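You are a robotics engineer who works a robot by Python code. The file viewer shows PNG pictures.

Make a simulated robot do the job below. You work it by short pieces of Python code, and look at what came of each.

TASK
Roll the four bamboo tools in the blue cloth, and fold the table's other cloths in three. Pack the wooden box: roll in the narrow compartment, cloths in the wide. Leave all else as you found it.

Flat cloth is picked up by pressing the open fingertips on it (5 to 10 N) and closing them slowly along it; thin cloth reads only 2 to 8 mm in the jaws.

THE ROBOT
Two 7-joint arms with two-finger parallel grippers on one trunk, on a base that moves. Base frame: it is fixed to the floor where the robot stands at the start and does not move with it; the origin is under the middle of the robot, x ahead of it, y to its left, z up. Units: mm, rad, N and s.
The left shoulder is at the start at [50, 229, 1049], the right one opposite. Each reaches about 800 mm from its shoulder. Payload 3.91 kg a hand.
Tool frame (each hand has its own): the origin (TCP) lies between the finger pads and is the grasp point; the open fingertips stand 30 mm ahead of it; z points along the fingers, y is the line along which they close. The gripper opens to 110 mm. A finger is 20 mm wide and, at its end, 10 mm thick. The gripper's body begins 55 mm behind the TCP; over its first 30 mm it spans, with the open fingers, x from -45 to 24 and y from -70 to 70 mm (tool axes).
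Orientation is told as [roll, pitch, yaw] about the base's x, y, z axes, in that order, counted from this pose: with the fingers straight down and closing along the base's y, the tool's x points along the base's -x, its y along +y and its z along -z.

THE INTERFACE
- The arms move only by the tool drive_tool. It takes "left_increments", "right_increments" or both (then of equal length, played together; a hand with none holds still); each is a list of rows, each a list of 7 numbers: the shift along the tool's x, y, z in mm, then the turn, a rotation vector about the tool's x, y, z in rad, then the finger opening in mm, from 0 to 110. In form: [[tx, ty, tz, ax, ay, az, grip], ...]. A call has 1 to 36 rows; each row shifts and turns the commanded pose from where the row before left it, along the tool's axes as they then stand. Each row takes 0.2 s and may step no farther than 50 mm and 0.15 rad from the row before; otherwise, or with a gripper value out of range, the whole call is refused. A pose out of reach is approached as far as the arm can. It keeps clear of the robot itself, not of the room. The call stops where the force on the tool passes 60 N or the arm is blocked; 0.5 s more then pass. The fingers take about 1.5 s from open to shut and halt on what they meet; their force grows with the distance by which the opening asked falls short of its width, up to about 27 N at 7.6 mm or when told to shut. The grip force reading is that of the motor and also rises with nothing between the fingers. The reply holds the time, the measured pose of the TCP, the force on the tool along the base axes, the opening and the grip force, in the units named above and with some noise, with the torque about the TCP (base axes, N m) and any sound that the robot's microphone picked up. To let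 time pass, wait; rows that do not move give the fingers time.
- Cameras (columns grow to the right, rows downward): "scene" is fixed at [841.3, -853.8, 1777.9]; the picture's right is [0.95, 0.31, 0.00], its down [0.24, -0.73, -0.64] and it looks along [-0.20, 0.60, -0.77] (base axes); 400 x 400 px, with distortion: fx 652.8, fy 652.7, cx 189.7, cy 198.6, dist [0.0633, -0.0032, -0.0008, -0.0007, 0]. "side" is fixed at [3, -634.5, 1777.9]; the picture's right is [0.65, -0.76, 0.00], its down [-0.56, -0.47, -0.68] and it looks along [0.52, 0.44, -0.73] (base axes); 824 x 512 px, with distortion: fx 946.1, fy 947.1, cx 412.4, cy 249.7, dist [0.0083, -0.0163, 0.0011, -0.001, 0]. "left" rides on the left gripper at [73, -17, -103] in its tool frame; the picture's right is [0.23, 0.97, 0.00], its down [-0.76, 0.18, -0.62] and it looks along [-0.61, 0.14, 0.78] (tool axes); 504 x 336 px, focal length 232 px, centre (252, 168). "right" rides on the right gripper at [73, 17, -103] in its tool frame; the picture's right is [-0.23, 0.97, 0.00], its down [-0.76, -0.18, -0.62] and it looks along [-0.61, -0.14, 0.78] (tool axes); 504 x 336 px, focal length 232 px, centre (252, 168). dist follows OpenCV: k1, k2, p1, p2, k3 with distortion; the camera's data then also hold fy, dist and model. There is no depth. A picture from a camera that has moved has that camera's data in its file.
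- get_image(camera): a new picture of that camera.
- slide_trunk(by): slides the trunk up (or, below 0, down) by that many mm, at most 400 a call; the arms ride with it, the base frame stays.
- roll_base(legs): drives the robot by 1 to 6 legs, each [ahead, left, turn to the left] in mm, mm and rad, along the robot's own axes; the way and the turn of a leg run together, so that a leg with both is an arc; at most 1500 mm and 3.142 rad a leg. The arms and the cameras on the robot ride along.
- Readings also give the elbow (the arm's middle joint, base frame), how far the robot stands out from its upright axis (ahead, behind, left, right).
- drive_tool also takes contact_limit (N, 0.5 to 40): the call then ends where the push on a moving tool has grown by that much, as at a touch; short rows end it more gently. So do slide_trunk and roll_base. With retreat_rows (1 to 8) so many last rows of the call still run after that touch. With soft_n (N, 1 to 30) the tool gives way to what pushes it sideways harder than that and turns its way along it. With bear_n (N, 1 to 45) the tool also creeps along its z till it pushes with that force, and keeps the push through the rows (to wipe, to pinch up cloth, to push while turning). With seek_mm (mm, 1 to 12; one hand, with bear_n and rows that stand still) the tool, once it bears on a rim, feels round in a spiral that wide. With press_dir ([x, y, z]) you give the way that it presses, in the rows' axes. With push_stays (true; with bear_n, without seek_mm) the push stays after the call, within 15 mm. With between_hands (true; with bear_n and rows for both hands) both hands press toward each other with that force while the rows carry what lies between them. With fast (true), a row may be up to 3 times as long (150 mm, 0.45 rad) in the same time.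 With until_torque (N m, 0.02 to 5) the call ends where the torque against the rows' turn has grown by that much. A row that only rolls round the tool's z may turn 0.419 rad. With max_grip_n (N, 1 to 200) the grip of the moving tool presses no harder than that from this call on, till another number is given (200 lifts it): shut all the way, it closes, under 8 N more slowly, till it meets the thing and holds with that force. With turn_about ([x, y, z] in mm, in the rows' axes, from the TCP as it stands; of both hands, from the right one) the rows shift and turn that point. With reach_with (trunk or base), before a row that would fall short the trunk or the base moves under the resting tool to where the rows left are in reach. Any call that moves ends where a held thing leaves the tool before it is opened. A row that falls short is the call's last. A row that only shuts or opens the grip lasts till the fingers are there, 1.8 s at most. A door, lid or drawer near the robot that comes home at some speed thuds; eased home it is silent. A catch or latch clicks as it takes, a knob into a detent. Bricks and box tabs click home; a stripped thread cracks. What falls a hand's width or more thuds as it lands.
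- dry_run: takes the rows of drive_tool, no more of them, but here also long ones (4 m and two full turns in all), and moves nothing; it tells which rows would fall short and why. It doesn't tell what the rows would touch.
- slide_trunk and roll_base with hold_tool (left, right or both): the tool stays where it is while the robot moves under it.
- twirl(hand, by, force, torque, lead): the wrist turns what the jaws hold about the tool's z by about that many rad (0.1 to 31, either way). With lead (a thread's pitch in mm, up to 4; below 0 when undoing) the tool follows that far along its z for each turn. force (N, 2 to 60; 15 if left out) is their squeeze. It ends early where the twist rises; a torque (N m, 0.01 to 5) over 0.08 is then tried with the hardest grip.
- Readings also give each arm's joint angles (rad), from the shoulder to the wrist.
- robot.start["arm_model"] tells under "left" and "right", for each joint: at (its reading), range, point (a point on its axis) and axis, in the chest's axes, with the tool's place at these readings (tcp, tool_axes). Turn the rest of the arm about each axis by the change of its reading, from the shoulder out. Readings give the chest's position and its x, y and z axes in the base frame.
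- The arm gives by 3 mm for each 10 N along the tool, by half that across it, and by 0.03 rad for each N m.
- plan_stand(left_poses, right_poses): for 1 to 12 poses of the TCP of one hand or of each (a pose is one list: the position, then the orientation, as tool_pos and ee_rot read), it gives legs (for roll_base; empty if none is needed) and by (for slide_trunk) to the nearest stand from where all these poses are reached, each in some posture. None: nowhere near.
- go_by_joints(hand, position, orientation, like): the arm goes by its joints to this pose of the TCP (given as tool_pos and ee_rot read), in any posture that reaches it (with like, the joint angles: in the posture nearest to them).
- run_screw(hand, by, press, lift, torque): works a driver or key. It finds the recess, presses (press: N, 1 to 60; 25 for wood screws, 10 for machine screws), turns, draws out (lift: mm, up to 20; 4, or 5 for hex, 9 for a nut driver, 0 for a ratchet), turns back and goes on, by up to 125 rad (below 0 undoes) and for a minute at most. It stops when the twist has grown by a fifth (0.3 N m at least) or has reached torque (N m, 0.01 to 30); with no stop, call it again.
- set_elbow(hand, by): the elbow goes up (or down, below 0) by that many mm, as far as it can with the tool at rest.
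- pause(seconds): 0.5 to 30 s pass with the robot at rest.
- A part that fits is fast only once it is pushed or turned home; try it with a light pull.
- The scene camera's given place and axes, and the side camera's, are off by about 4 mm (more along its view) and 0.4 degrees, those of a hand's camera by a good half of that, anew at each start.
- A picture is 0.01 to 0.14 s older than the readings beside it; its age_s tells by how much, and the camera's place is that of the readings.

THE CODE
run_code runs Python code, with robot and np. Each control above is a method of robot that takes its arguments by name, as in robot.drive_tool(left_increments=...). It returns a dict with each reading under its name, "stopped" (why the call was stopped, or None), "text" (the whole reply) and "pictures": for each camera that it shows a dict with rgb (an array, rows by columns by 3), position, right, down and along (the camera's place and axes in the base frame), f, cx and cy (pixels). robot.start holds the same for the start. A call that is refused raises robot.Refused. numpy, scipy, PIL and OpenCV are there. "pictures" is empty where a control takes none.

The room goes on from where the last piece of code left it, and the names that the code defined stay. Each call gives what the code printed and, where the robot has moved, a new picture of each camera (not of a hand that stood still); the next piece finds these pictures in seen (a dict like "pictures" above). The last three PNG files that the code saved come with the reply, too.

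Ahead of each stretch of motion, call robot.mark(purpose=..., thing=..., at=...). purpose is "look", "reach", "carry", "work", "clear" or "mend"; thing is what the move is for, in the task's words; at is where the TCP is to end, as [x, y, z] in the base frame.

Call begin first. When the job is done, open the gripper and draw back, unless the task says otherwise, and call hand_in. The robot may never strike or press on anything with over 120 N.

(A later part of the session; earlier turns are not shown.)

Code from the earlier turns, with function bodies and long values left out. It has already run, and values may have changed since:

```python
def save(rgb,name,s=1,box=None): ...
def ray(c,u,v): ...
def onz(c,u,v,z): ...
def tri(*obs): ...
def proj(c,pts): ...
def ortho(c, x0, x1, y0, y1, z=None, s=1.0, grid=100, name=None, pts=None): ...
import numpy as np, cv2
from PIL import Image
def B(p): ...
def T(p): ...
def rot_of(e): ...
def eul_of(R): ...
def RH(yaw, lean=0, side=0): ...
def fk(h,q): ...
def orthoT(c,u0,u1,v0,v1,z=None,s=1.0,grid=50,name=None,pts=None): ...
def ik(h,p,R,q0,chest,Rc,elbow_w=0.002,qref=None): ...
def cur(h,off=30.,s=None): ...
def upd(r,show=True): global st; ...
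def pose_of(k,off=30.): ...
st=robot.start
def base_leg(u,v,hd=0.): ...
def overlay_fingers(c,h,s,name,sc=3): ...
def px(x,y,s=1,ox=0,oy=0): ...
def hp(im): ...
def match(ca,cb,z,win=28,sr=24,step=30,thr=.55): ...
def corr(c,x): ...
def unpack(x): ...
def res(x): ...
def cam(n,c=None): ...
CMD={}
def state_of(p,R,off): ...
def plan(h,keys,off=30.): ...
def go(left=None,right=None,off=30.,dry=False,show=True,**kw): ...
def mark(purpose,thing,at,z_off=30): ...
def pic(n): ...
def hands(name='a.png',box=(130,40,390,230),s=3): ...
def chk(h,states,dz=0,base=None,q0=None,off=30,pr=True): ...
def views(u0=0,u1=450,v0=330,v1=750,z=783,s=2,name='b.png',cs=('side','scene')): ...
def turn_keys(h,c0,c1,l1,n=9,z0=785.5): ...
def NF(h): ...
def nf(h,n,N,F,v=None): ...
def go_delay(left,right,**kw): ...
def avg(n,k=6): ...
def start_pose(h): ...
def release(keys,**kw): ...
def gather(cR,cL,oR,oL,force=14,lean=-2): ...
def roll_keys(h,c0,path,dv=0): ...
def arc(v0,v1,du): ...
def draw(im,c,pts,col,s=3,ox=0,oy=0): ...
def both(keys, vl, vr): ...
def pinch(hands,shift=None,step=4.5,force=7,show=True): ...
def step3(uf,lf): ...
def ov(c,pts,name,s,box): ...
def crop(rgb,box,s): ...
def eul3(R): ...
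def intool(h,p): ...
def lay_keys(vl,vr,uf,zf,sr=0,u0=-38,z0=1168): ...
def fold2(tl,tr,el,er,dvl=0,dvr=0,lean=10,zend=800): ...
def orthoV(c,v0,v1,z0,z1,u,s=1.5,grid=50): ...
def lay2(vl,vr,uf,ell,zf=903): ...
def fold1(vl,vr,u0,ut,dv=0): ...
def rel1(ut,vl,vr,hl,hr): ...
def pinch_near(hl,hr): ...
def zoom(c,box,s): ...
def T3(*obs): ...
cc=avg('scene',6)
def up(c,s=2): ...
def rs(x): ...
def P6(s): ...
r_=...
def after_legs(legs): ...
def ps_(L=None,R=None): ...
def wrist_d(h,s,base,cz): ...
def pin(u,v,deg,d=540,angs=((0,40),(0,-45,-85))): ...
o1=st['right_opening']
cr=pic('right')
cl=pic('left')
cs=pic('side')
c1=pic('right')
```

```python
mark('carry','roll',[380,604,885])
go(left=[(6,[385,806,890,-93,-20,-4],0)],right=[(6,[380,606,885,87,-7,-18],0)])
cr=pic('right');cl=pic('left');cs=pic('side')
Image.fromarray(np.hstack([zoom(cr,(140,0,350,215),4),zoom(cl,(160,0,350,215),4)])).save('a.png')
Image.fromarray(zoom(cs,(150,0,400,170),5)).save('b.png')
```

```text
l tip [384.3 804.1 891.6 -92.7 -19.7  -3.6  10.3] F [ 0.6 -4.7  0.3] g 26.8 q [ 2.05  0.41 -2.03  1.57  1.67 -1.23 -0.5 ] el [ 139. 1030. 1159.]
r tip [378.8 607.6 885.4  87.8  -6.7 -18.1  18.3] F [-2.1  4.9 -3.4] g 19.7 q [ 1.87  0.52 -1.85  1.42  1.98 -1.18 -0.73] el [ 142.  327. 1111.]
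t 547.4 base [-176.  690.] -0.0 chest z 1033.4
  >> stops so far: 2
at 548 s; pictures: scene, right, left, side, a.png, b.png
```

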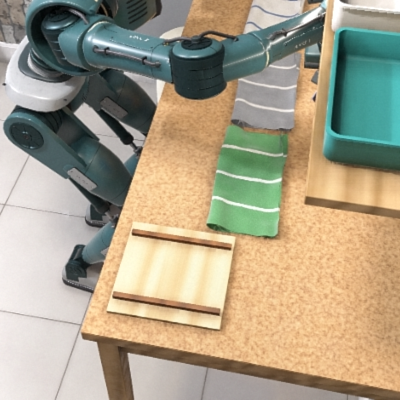

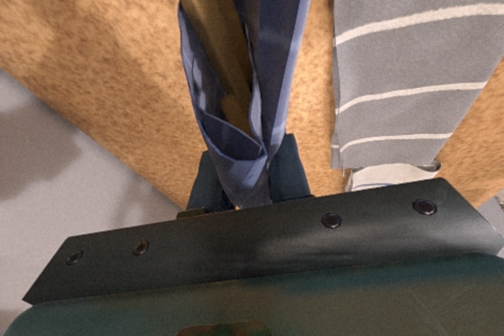

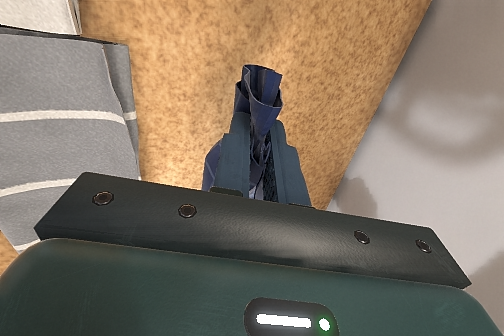

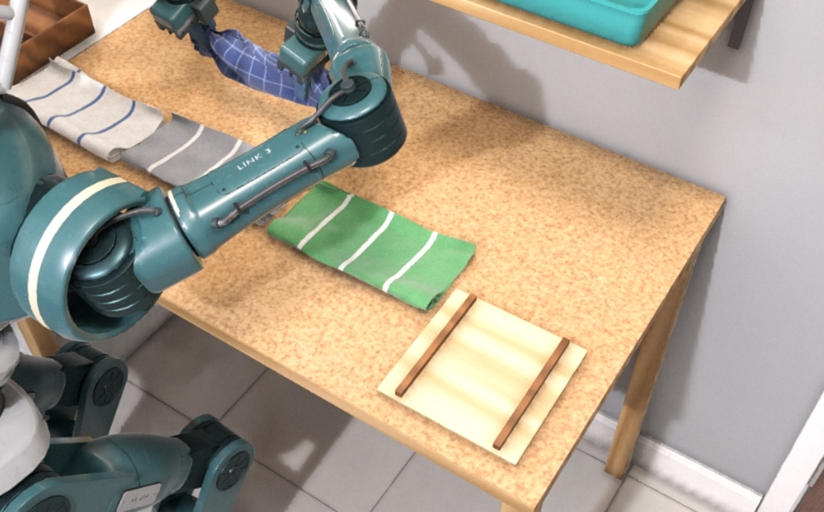

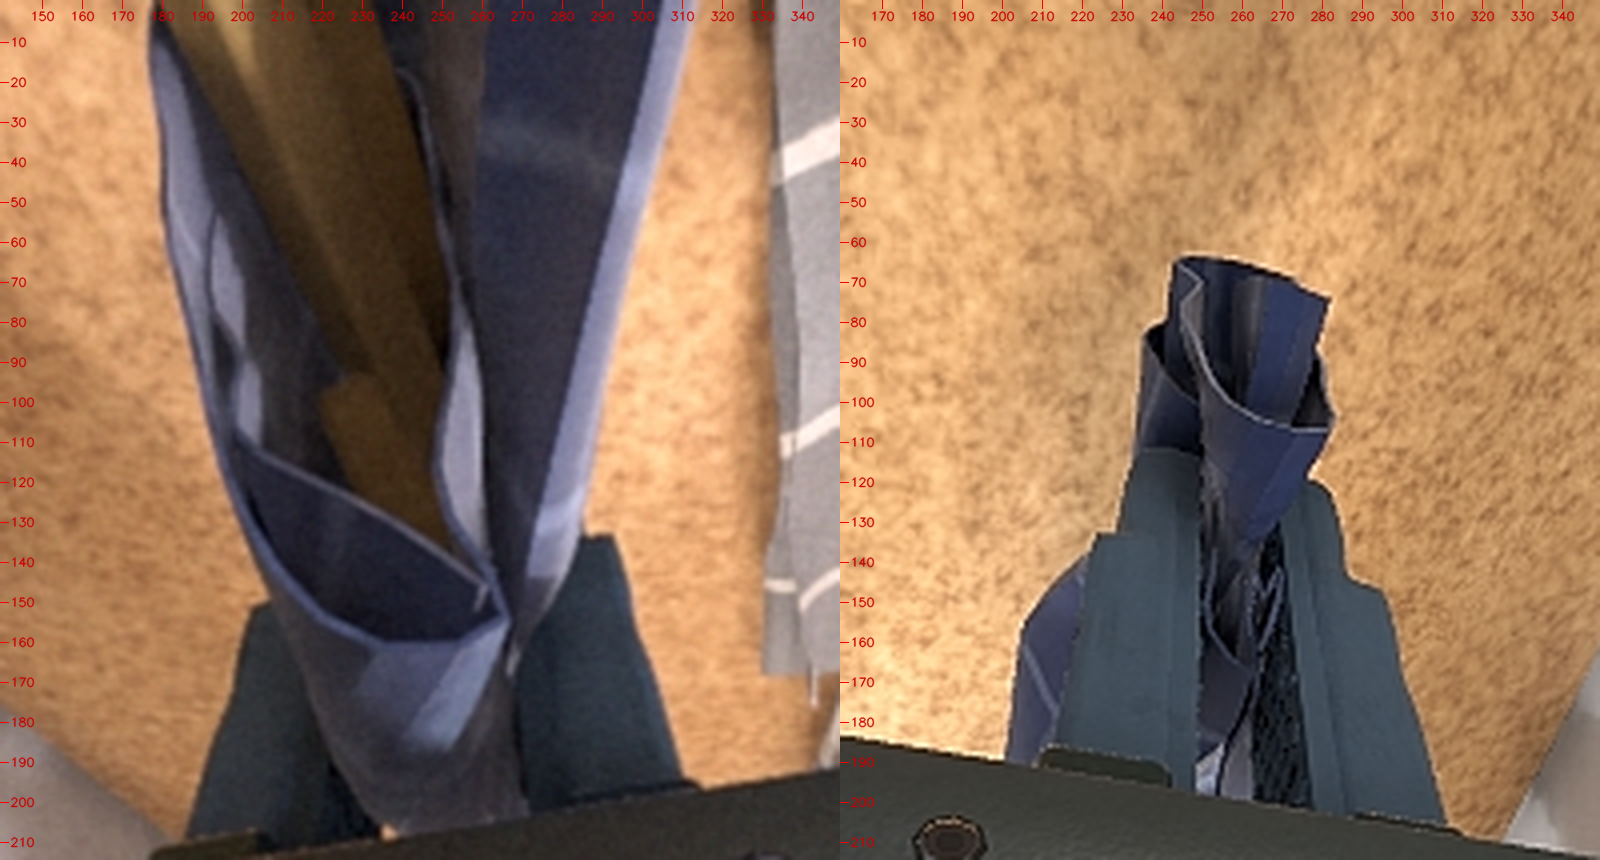

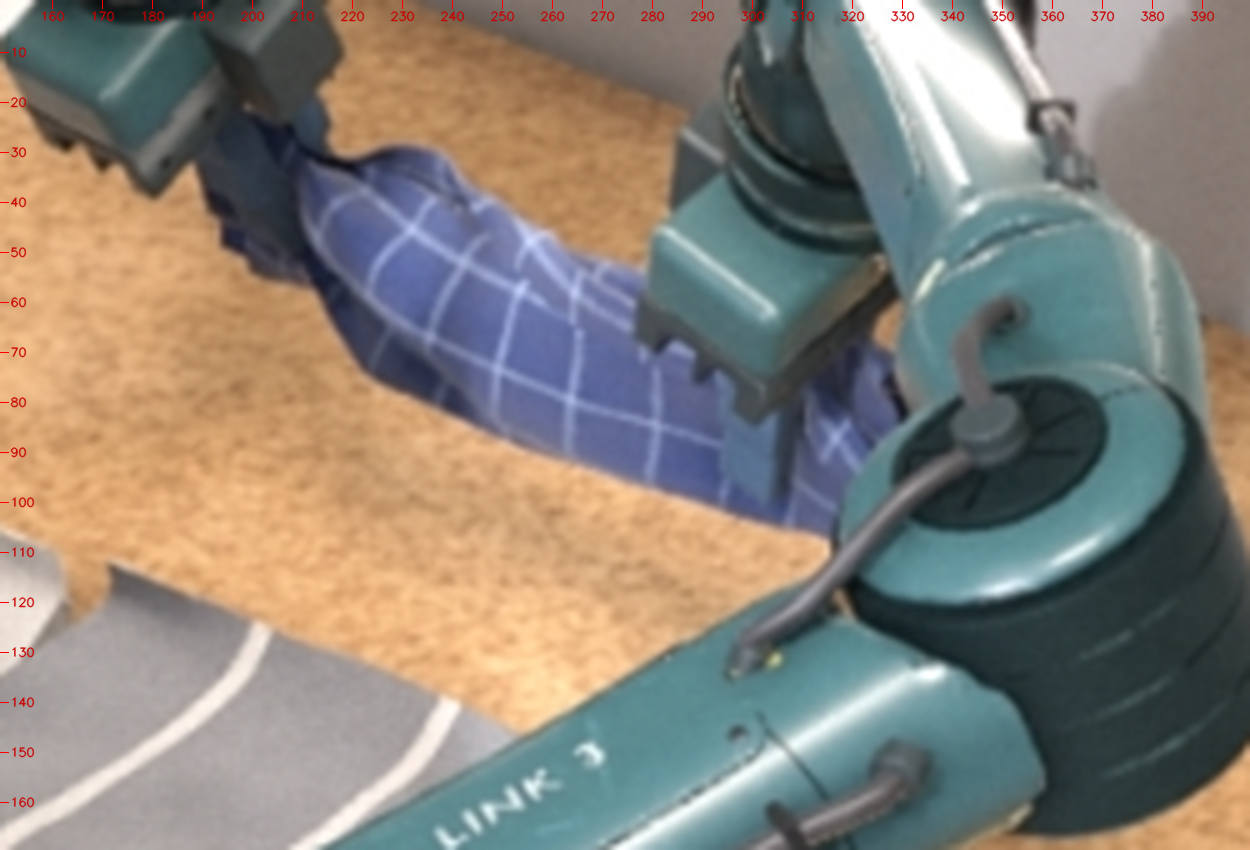

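```python
def onu(c,px,py,u):
    a=T(onz(c,px,py,780));b=T(onz(c,px,py,900));t=(u-a[0])/(b[0]-a[0]);return (a+t*(b-a)).round()
for p in [(224,76),(250,88),(290,101),(315,107),(195,47),(210,56)]: print(p,onu(cs,*p,372),onu(cs,*p,382))
cc=pic('scene');Image.fromarray(zoom(cc,(250,0,400,150),5)).save('b.png')
Image.fromarray(orthoV(cs,480,860,800,960,378,3)).save('a.png')
for t in (28,31):
    b=(-232,872,t)
    print(t,[round(wrist_d('left',[345,1432,z,-90,-40,-12],b,1034)) for z in (812,890)],[round(wrist_d('right',[345,1242,z,90,-18,-20],b,1034)) for z in (800,890)])
    chk('left',[[345,1432,890,-90,-40,-12],[345,1432,815,-90,-40,-12]],base=b)
    chk('right',[[345,1242,890,90,-18,-20],[345,1242,800,90,-18,-20]],base=b)
```

```text
(224, 76) [372. 775. 842.] [382. 785. 832.]
(250, 88) [372. 720. 841.] [382. 730. 830.]
(290, 101) [372. 638. 850.] [382. 647. 840.]
(315, 107) [372. 588. 860.] [382. 596. 850.]
(195, 47) [372. 830. 878.] [382. 841. 867.]
(210, 56) [372. 799. 872.] [382. 810. 862.]
28 [582, 579] [597, 598]
l [345, 1432, 890, -90, -40, -12] [ 1.73  0.4  -1.89  0.78  1.69 -0.78 -1.56] err 0.1 0.0 el [ -87. 1325. 1073.]
l [345, 1432, 815, -90, -40, -12] [ 1.6   0.38 -1.92  0.76  1.66 -0.66 -1.54] err 0.0 0.0 el [ -82. 1323. 1036.]
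r [345, 1242, 890, 90, -18, -20] [ 1.77 -0.18 -1.94  0.55  1.87 -1.1  -0.42] err 0.1 0.0 el [ 148.  897. 1087.]
r [345, 1242, 800, 90, -18, -20] [ 1.63 -0.18 -2.    0.57  1.81 -0.95 -0.38] err 0.0 0.0 el [ 152.  899. 1043.]
31 [594, 591] [585, 586]
l [345, 1432, 890, -90, -40, -12] [ 1.69  0.28 -1.85  0.64  1.73 -0.8  -1.65] err 0.1 0.0 el [ -83. 1307. 1065.]
l [345, 1432, 815, -90, -40, -12] [ 1.57  0.26 -1.87  0.61  1.71 -0.68 -1.65] err 0.0 0.0 el [ -79. 1304. 1027.]
r [345, 1242, 890, 90, -18, -20] [ 1.81 -0.06 -1.96  0.71  1.84 -1.07 -0.33] err 0.0 0.0 el [ 168.  888. 1098.]
r [345, 1242, 800, 90, -18, -20] [ 1.67 -0.06 -2.02  0.72  1.77 -0.93 -0.28] err 0.0 0.0 el [ 173.  892. 1054.]
at 552 s; pictures: b.png, a.png
```

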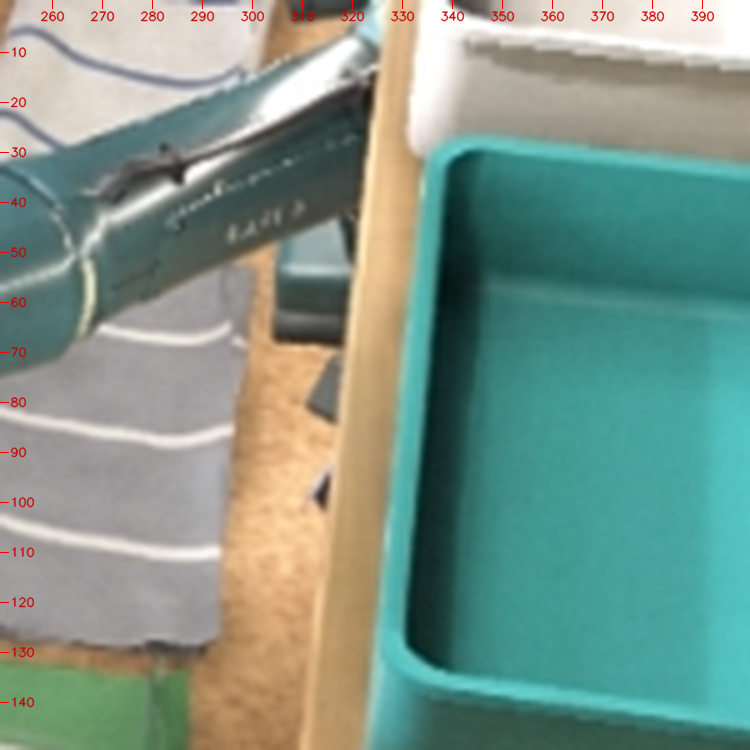

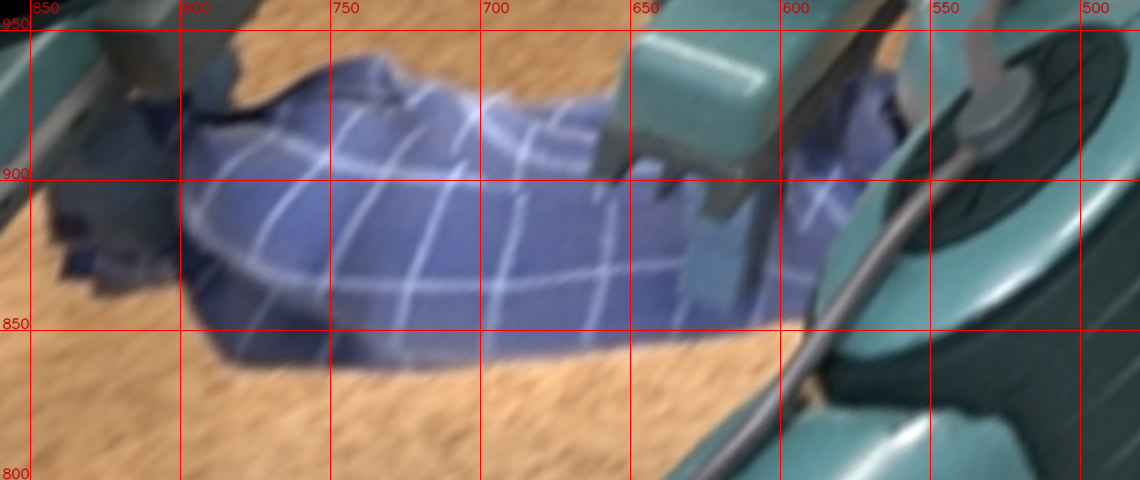

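```python
mark('carry','roll',[345,1245,900])
go(left=[(3,[364,799,912,-91,-28,-7],0)],right=[(3,[362,608,900,89,-15,-19],0)])
if st['right_opening']>10 and st['left_opening']>5:
    upd(robot.roll_base(legs=[base_leg(-233,871,30)]));CMD.clear()
cr=pic('right');cl=pic('left')
```

```text
l tip [364.7 801.4 910.6 -91.  -27.7  -7.5  10.1] F [ 0.2  4.7 -0.2] g 27.2 q [ 2.13  0.41 -2.05  1.75  1.53 -1.24 -0.25] el [ 127. 1029. 1181.]
r tip [363.  605.5 899.8  88.9 -15.1 -18.9  18.3] F [-0.2 -5.  -2. ] g 19.3 q [ 1.93  0.62 -1.86  1.64  1.84 -1.06 -0.63] el [ 122.  299. 1121.]
t 553.2 base [-176.  690.] -0.0 chest z 1033.4
  >> stops so far: 2
l tip [ 181.7 1235.5  910.2  -62.8  -21.   -20.    10.1] F [-1.3  2.8 -0.4] g 27.2 q [ 2.13  0.41 -2.05  1.75  1.53 -1.24 -0.24] el [-138. 1314. 1181.]
r tip [ 278.4 1066.5  899.7  121.    -3.1  -23.9   18.3] F [ 1.3 -3.4 -2.3] g 18.9 q [ 1.93  0.62 -1.86  1.64  1.84 -1.06 -0.63] el [ 224.  680. 1121.]
t 559.9 base [-231.  872.] 30.0 chest z 1033.0
  >> stops so far: 2
at 560 s; pictures: scene, right, left, side
```

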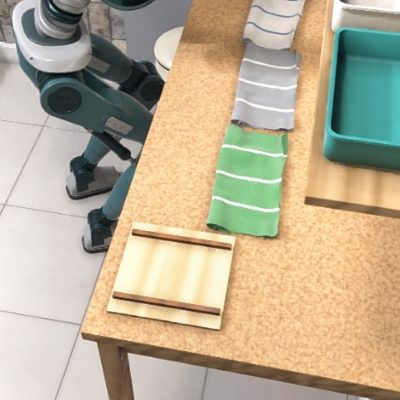

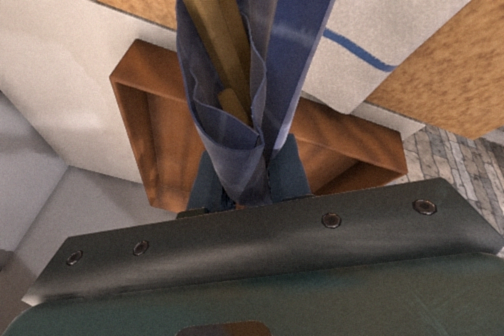

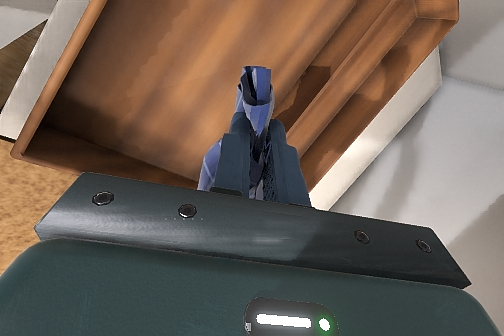

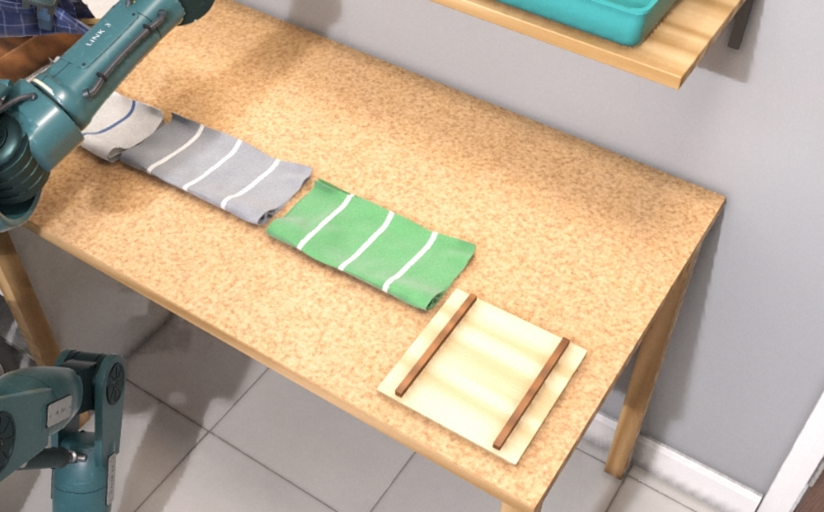

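```python
Image.fromarray(np.hstack([orthoT(c,60,440,1080,1540,z=840,s=2,grid=20) for c in (cl,cr)])).save('a.png')
Image.fromarray(np.hstack([zoom(cl,(0,0,504,230),2)])).save('b.png')
Image.fromarray(np.hstack([zoom(cr,(80,0,440,230),3)])).save('c.png')
```

```text
at 560 s; pictures: a.png, b.png, c.png
```

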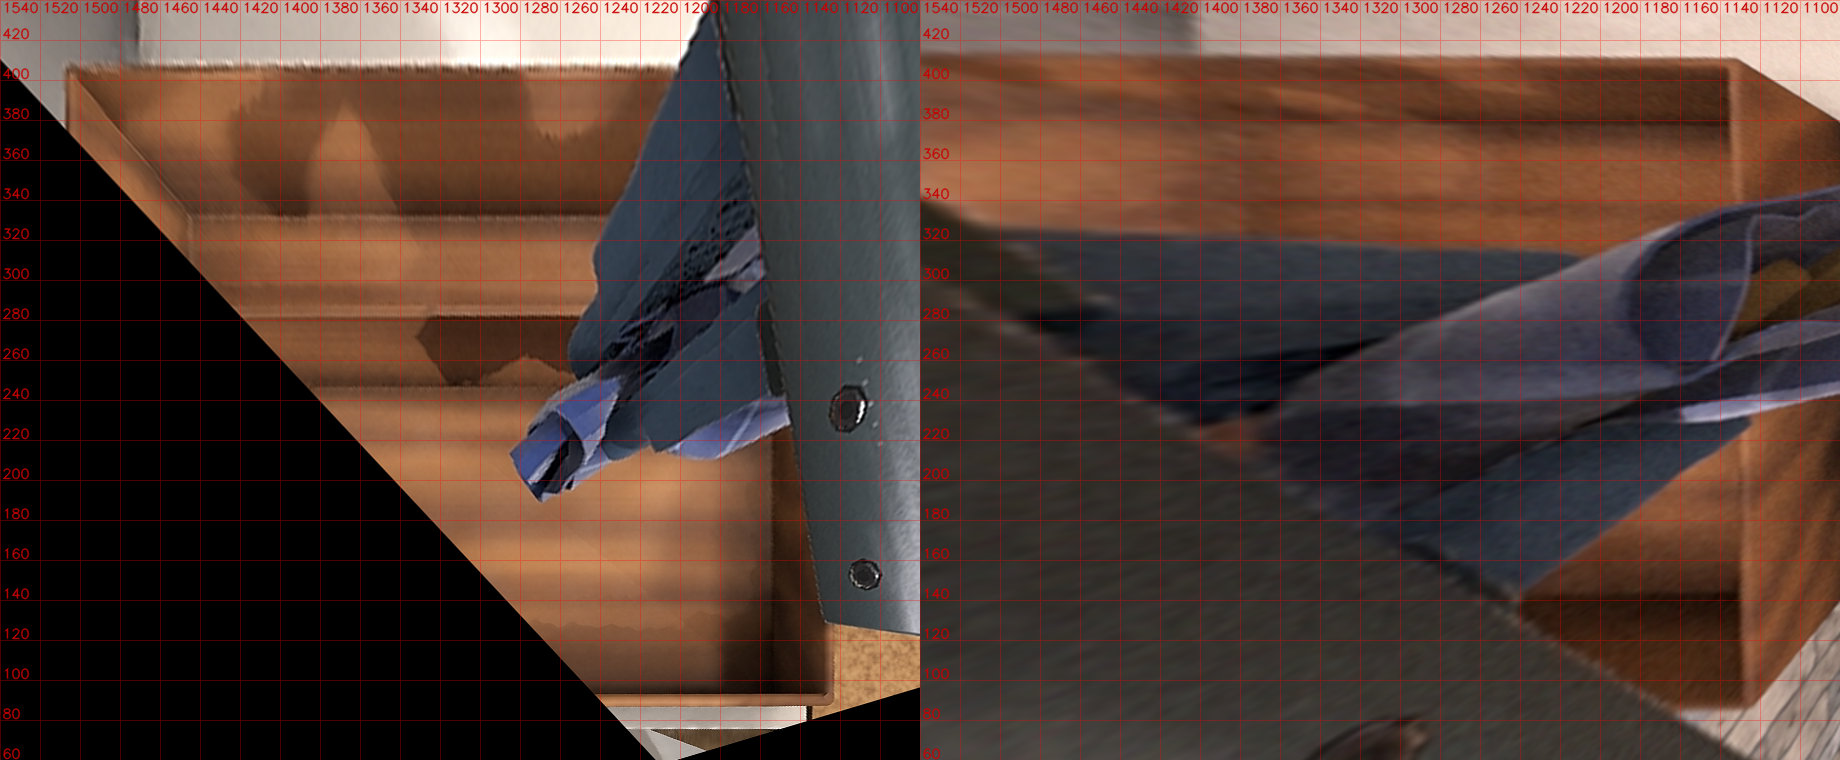

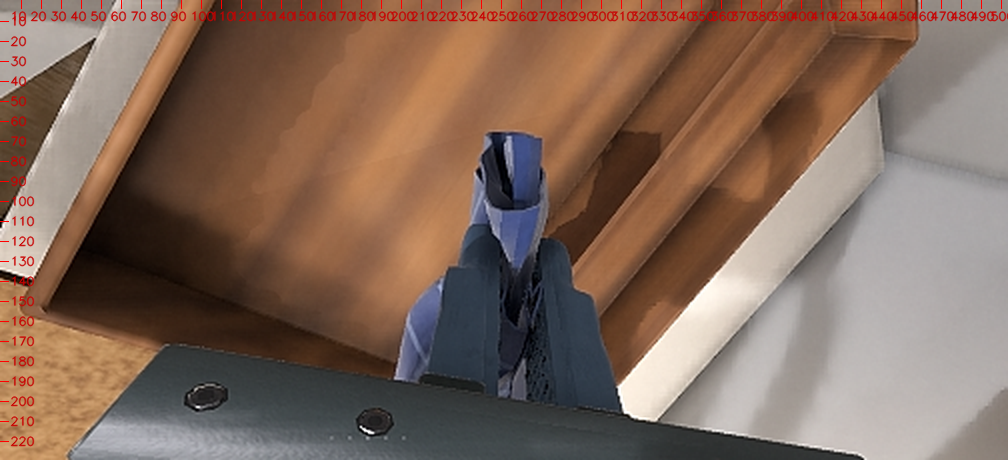

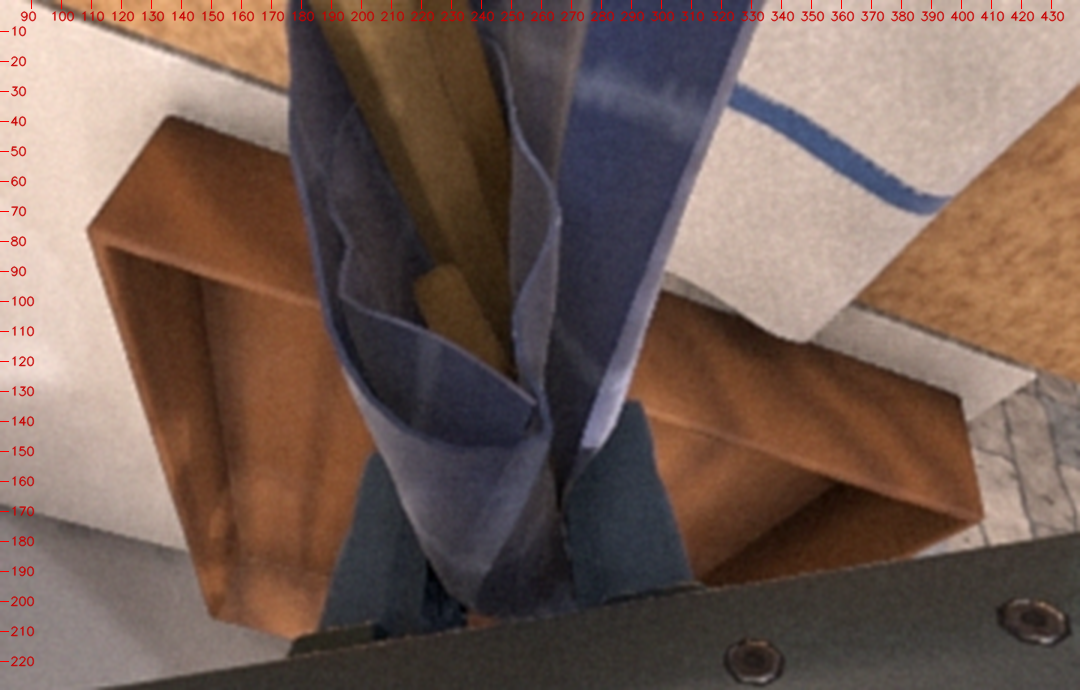

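```python
def rigid_keys(tl,tr,n=4,rows=3,arc=0):
    a=cur('left');b=cur('right');tl=np.array(tl,float);tr=np.array(tr,float)
    m0=(a[:3]+b[:3])/2;m1=(tl[:3]+tr[:3])/2;d0=a[:3]-b[:3];d1=tl[:3]-tr[:3]
    an0=np.arctan2(d0[1],d0[0]);an1=np.arctan2(d1[1],d1[0]);l0=np.hypot(*d0[:2]);l1=np.hypot(*d1[:2])
    KL=[];KR=[]
    for i in range(1,n+1):
        f=i/n;an=an0+f*(an1-an0);l=l0+f*(l1-l0);m=m0+f*(m1-m0)+[0,0,arc*np.sin(np.pi*f)]
        d=np.array([l*np.cos(an),l*np.sin(an),d0[2]+f*(d1[2]-d0[2])])
        KL.append((rows,[*(m+d/2),*(a[3:6]+f*(tl[3:6]-a[3:6]))],0));KR.append((rows,[*(m-d/2),*(b[3:6]+f*(tr[3:6]-b[3:6]))],0))
    return dict(left=KL,right=KR)
tl=[353,1449,906,-90,-43,-11];tr=[351,1254,893,90,-19,-21]
b=(-231,872,30)
print(wrist_d('left',tl,b,1033),wrist_d('right',tr,b,1033))
K=rigid_keys(tl,tr,4,2)
go(**K,dry=True)
K2={h:K[h]+[(5,[*t[:2],t[2]-86,*t[3:]],0)] for h,t in (('left',tl),('right',tr))}
go(**K2,dry=True)
```

```text
596.7361652040861 598.0426344610173
8 rows, max step 43.5 0.088
every row is in reach
13 rows, max step 43.5 0.088
every row is in reach
at 565 s; pictures: scene, side
```

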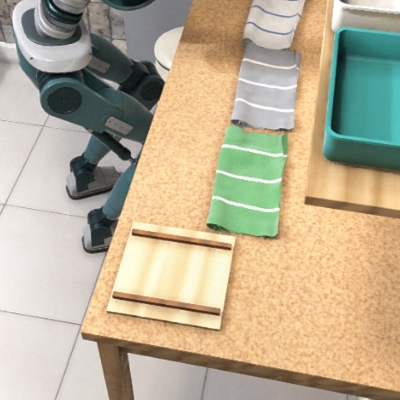

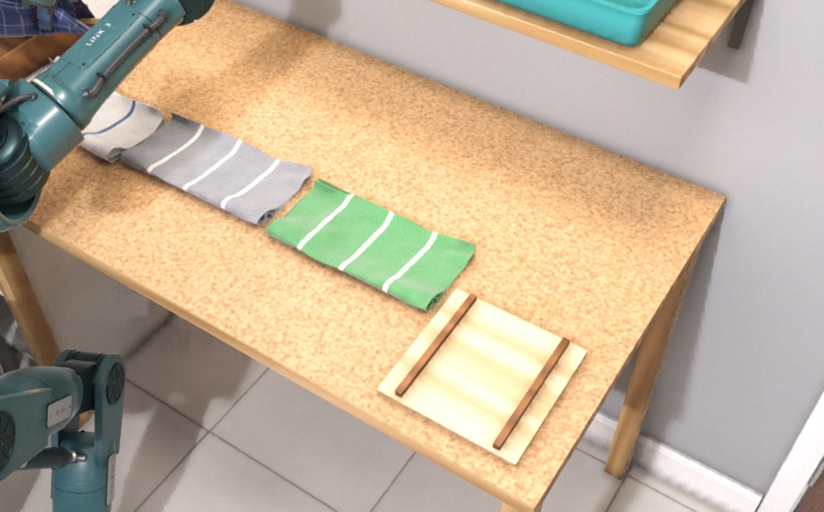

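```python
mark('carry','roll',[351,1254,893])
go(**rigid_keys(tl,tr,4,3))
cr=pic('right');cl=pic('left')
Image.fromarray(np.hstack([orthoT(c,240,440,1080,1540,z=835,s=2,grid=20) for c in (cl,cr)])).save('a.png')
```

```text
l tip [ 355.  1446.9  906.8  -90.   -42.8  -10.8   10.3] F [-0.4  0.2 -1.2] g 27.4 q [ 1.68  0.29 -1.77  0.55  1.76 -0.81 -1.77] el [ -75. 1306. 1061.]
r tip [ 350.2 1254.2  890.4   89.5  -19.4  -20.6   18.5] F [ 0.8 -1.4 -1.8] g 19.4 q [ 1.76 -0.15 -1.88  0.56  1.78 -1.09 -0.38] el [ 155.  905. 1083.]
t 567.8 base [-231.  872.] 30.0 chest z 1033.0
  >> stops so far: 2
at 568 s; pictures: scene, right, left, side, a.png
```

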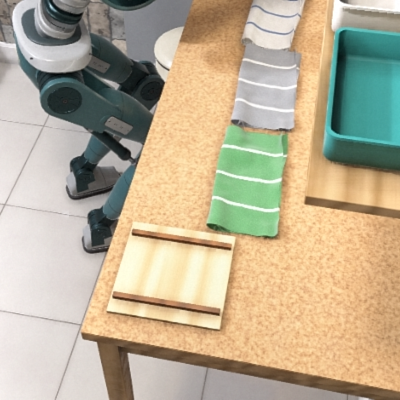

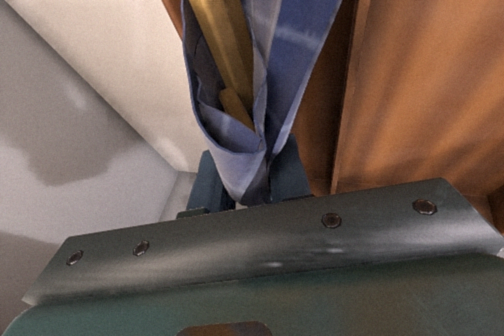

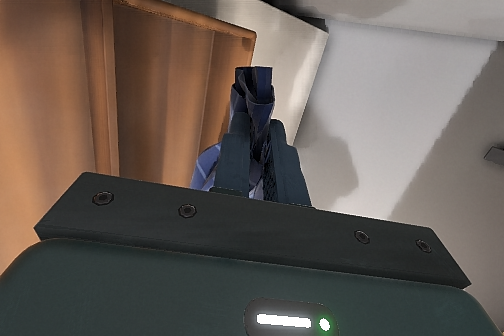

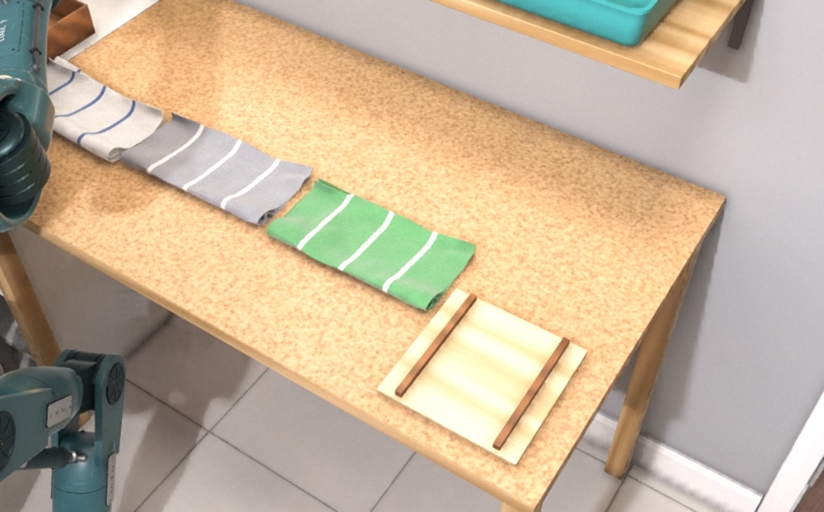

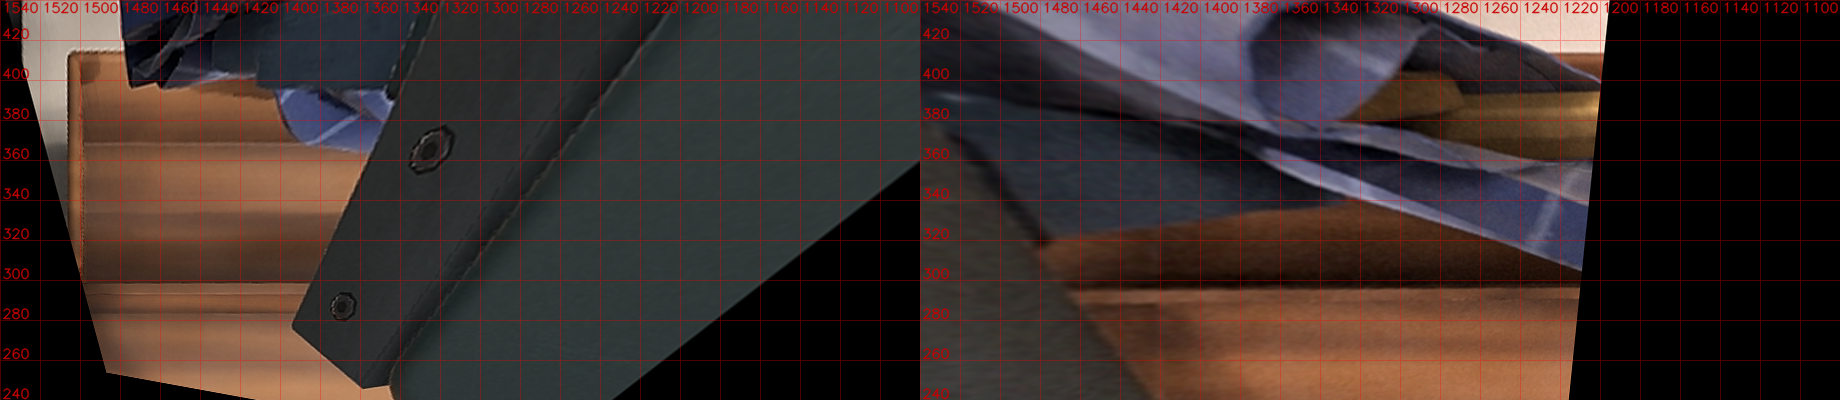

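```python
mark('carry','roll',[351,1254,806])
go(left=[(6,[353,1448,822,-90,-43,-11],0)],right=[(6,[351,1254,806,90,-19,-21],0)],contact_limit=7)
cr=pic('right');cl=pic('left')
Image.fromarray(np.hstack([zoom(cr,(100,0,400,215),3),zoom(cl,(100,0,400,215),3)])).save('a.png')
```

```text
STOPPED: stopped in row 6 (right hand): the force on the tool changed by as much as was asked; the commanded pose now lies on the row's line, as far along as the tool got
l tip [ 353.  1448.4  827.2  -90.2  -43.4  -10.8   10.1] F [ 0.4 -0.5 -1.2] g 27.3 q [ 1.56  0.3  -1.81  0.57  1.77 -0.65 -1.77] el [ -77. 1310. 1023.]
r tip [ 351.7 1254.8  812.8   90.2  -19.1  -21.4   18.3] F [ 0.  -0.5  0.1] g 18.9 q [ 1.64 -0.14 -1.95  0.58  1.74 -0.95 -0.36] el [ 161.  904. 1046.]
t 572.1 base [-231.  872.] 30.0 chest z 1032.5
  >> stops so far: 2
at 572 s; pictures: scene, right, left, side, a.png
```

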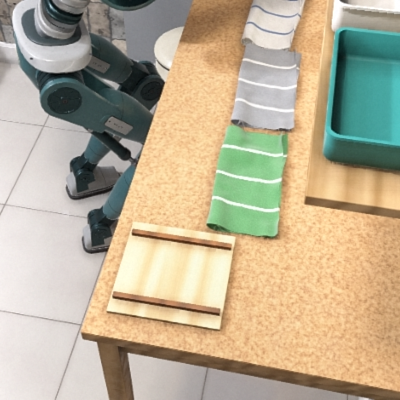

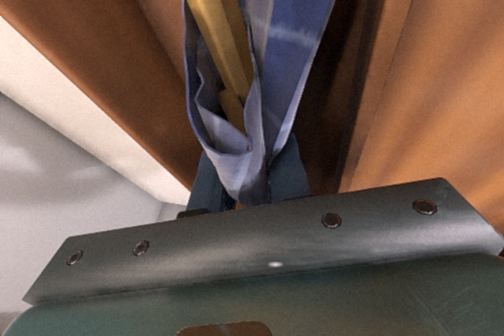

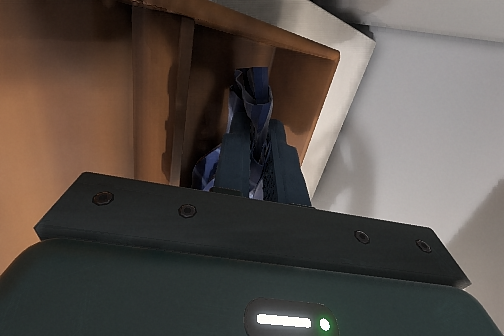

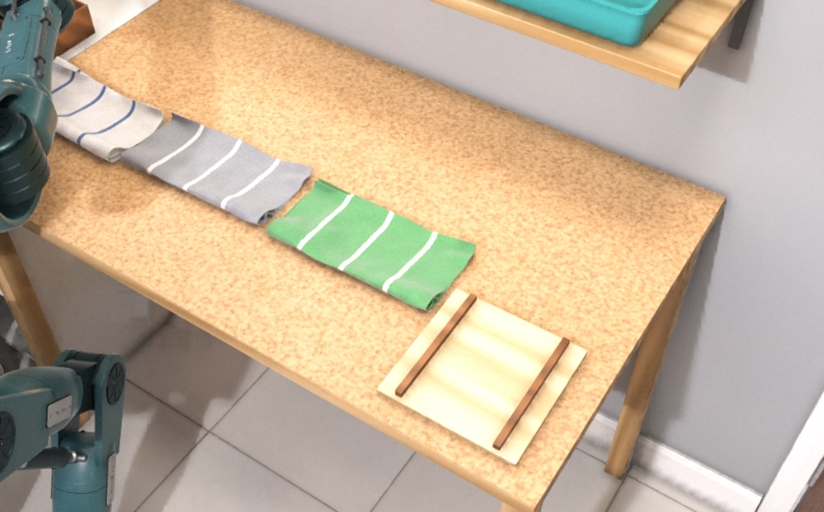

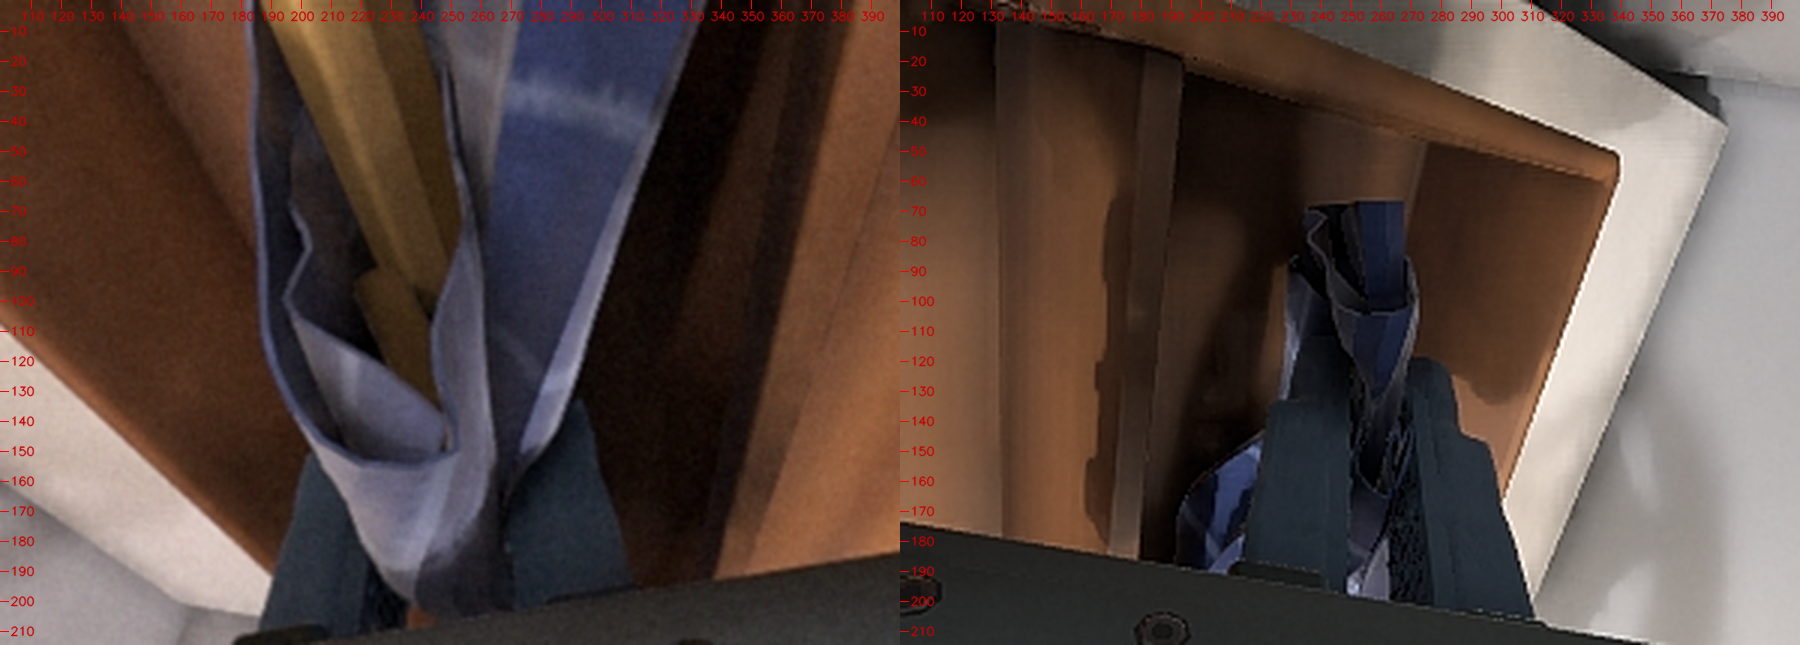

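```python
mark('clear','roll',[345,1235,900])
CMD.clear()
K={'left':[(3,[355,1448,822,-90,-43,-11],30),(2,[357,1447,824,-90,-43,-11],38),(3,[360,1444,862,-90,-43,-11],40),(3,[335,1425,915,-90,-38,-10],44)],
   'right':[(3,[357,1254,808,90,-19,-21],36),(2,[359,1253,809,90,-19,-21],42),(3,[363,1246,848,90,-19,-21],44),(3,[345,1215,895,90,-16,-16],50)]}
release(K,max_grip_n=26)
cr=pic('right');cl=pic('left')
Image.fromarray(np.vstack([orthoT(c,260,440,1100,1520,z=805,s=3,grid=20) for c in (cl,cr)])).save('a.png')
```

```text
l tip [ 335.4 1425.   914.3  -90.   -37.8  -10.1   43.7] F [ 0.7 -0.7 -1.1] g 0.1 q [ 1.76  0.34 -1.85  0.73  1.75 -0.88 -1.64] el [ -90. 1317. 1083.]
r tip [ 344.8 1215.4  894.5   89.9  -15.5  -15.7   50.2] F [-0.4 -0.5 -0.5] g 0.0 q [ 1.8  -0.04 -1.87  0.71  1.78 -1.2  -0.33] el [ 173.  878. 1098.]
t 574.9 base [-231.  872.] 30.0 chest z 1034.1
  >> stops so far: 2
at 575 s; pictures: scene, right, left, side, a.png
```

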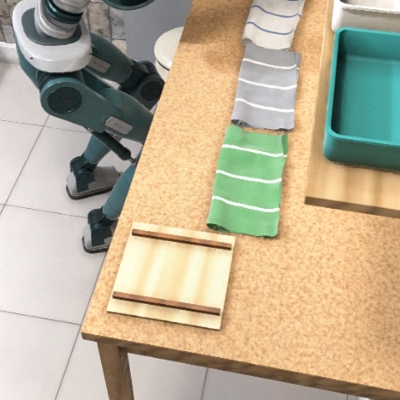

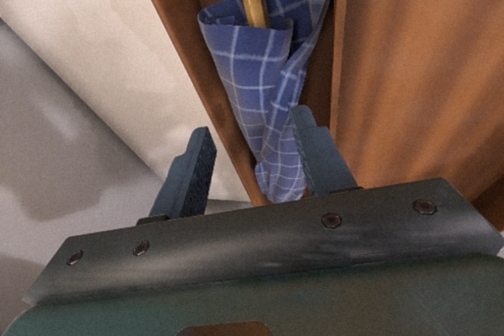

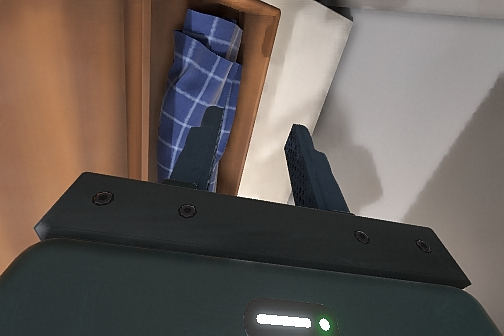

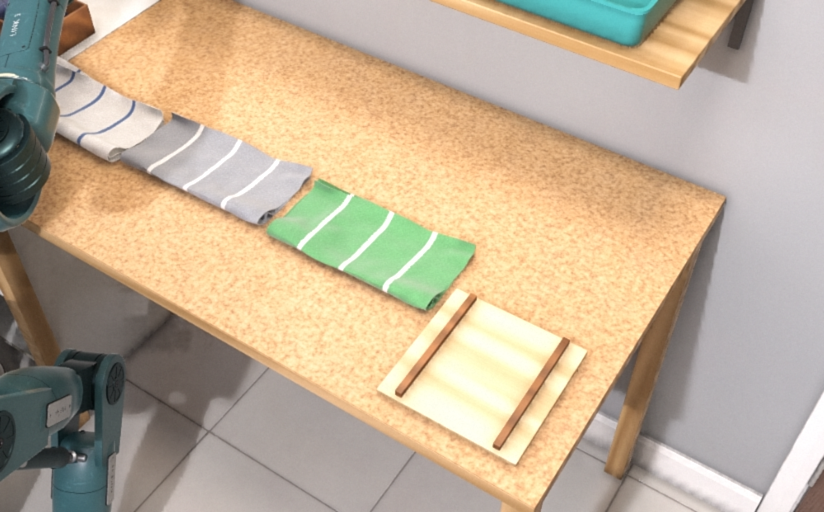

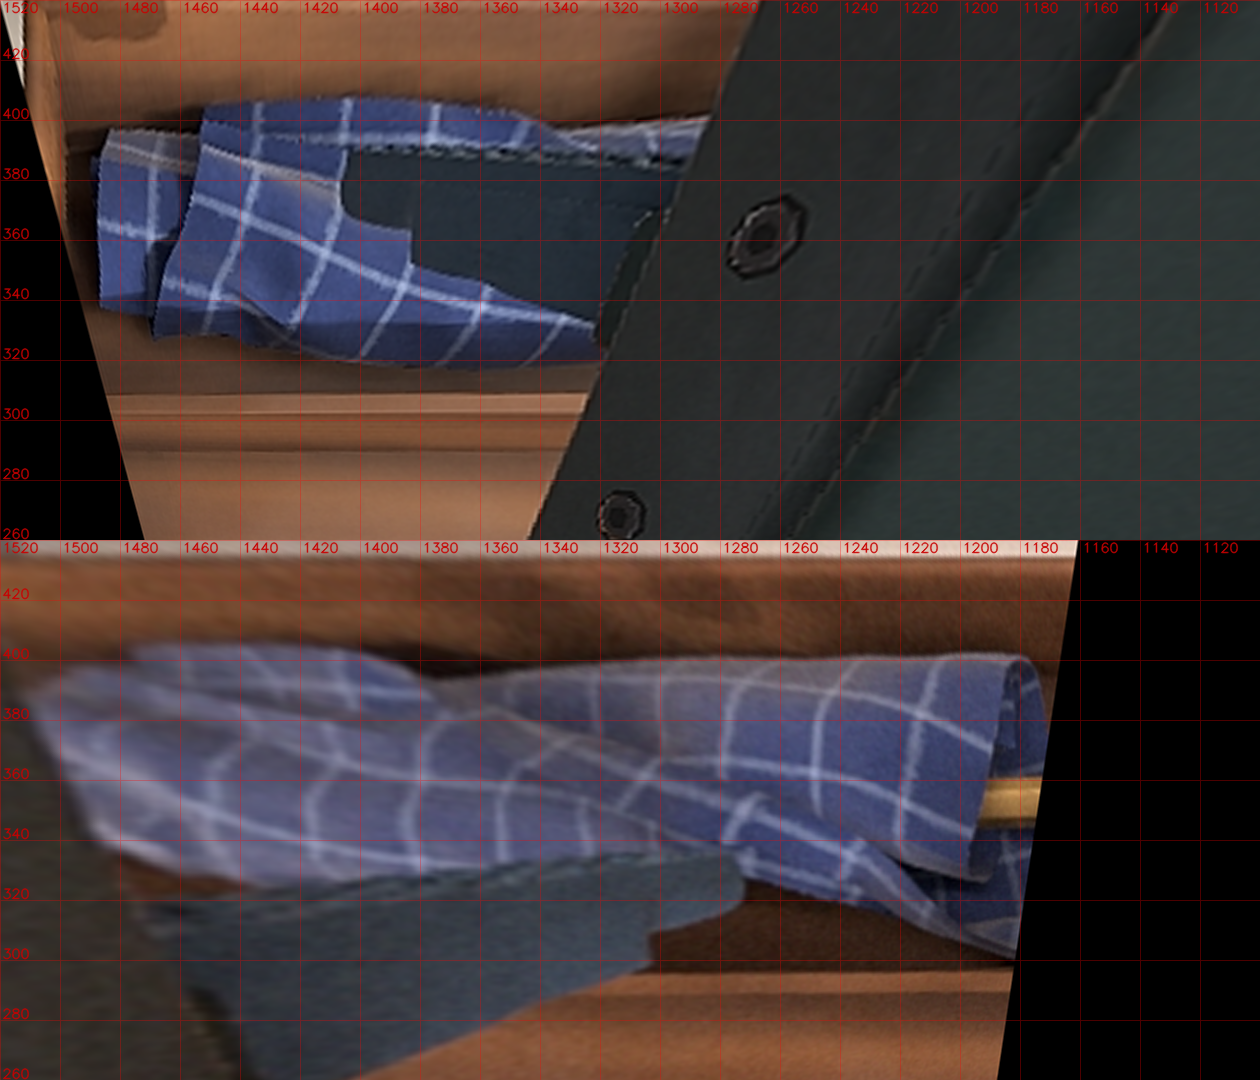

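```python
mark('clear','roll',[330,1130,895])
go(left=[(4,[315,1290,925,-90,-28,0],50)],right=[(4,[335,1125,895,90,-10,-6],50)])
cr=pic('right');cl=pic('left')
Image.fromarray(np.vstack([orthoT(c,260,440,1100,1400,z=800,s=4,grid=20) for c in (cl,cr)])).save('a.png')
Image.fromarray(zoom(cr,(130,20,380,215),4)).save('b.png')
```

```text
l tip [ 314.5 1289.6  925.   -90.1  -27.9   -0.1   49.6] F [ 0.3 -0.2 -1.3] g 0.0 q [ 1.85  0.31 -1.84  0.99  1.83 -1.09 -1.43] el [ -88. 1307. 1113.]
r tip [ 334.6 1124.9  895.    90.3   -9.7   -5.9   50.2] F [ 0.3 -0.1 -0.7] g 0.1 q [ 1.88  0.17 -1.91  1.01  1.85 -1.36 -0.26] el [ 200.  818. 1123.]
t 576.2 base [-231.  872.] 30.0 chest z 1034.3
  >> stops so far: 2
at 576 s; pictures: scene, right, left, side, a.png, b.png
```

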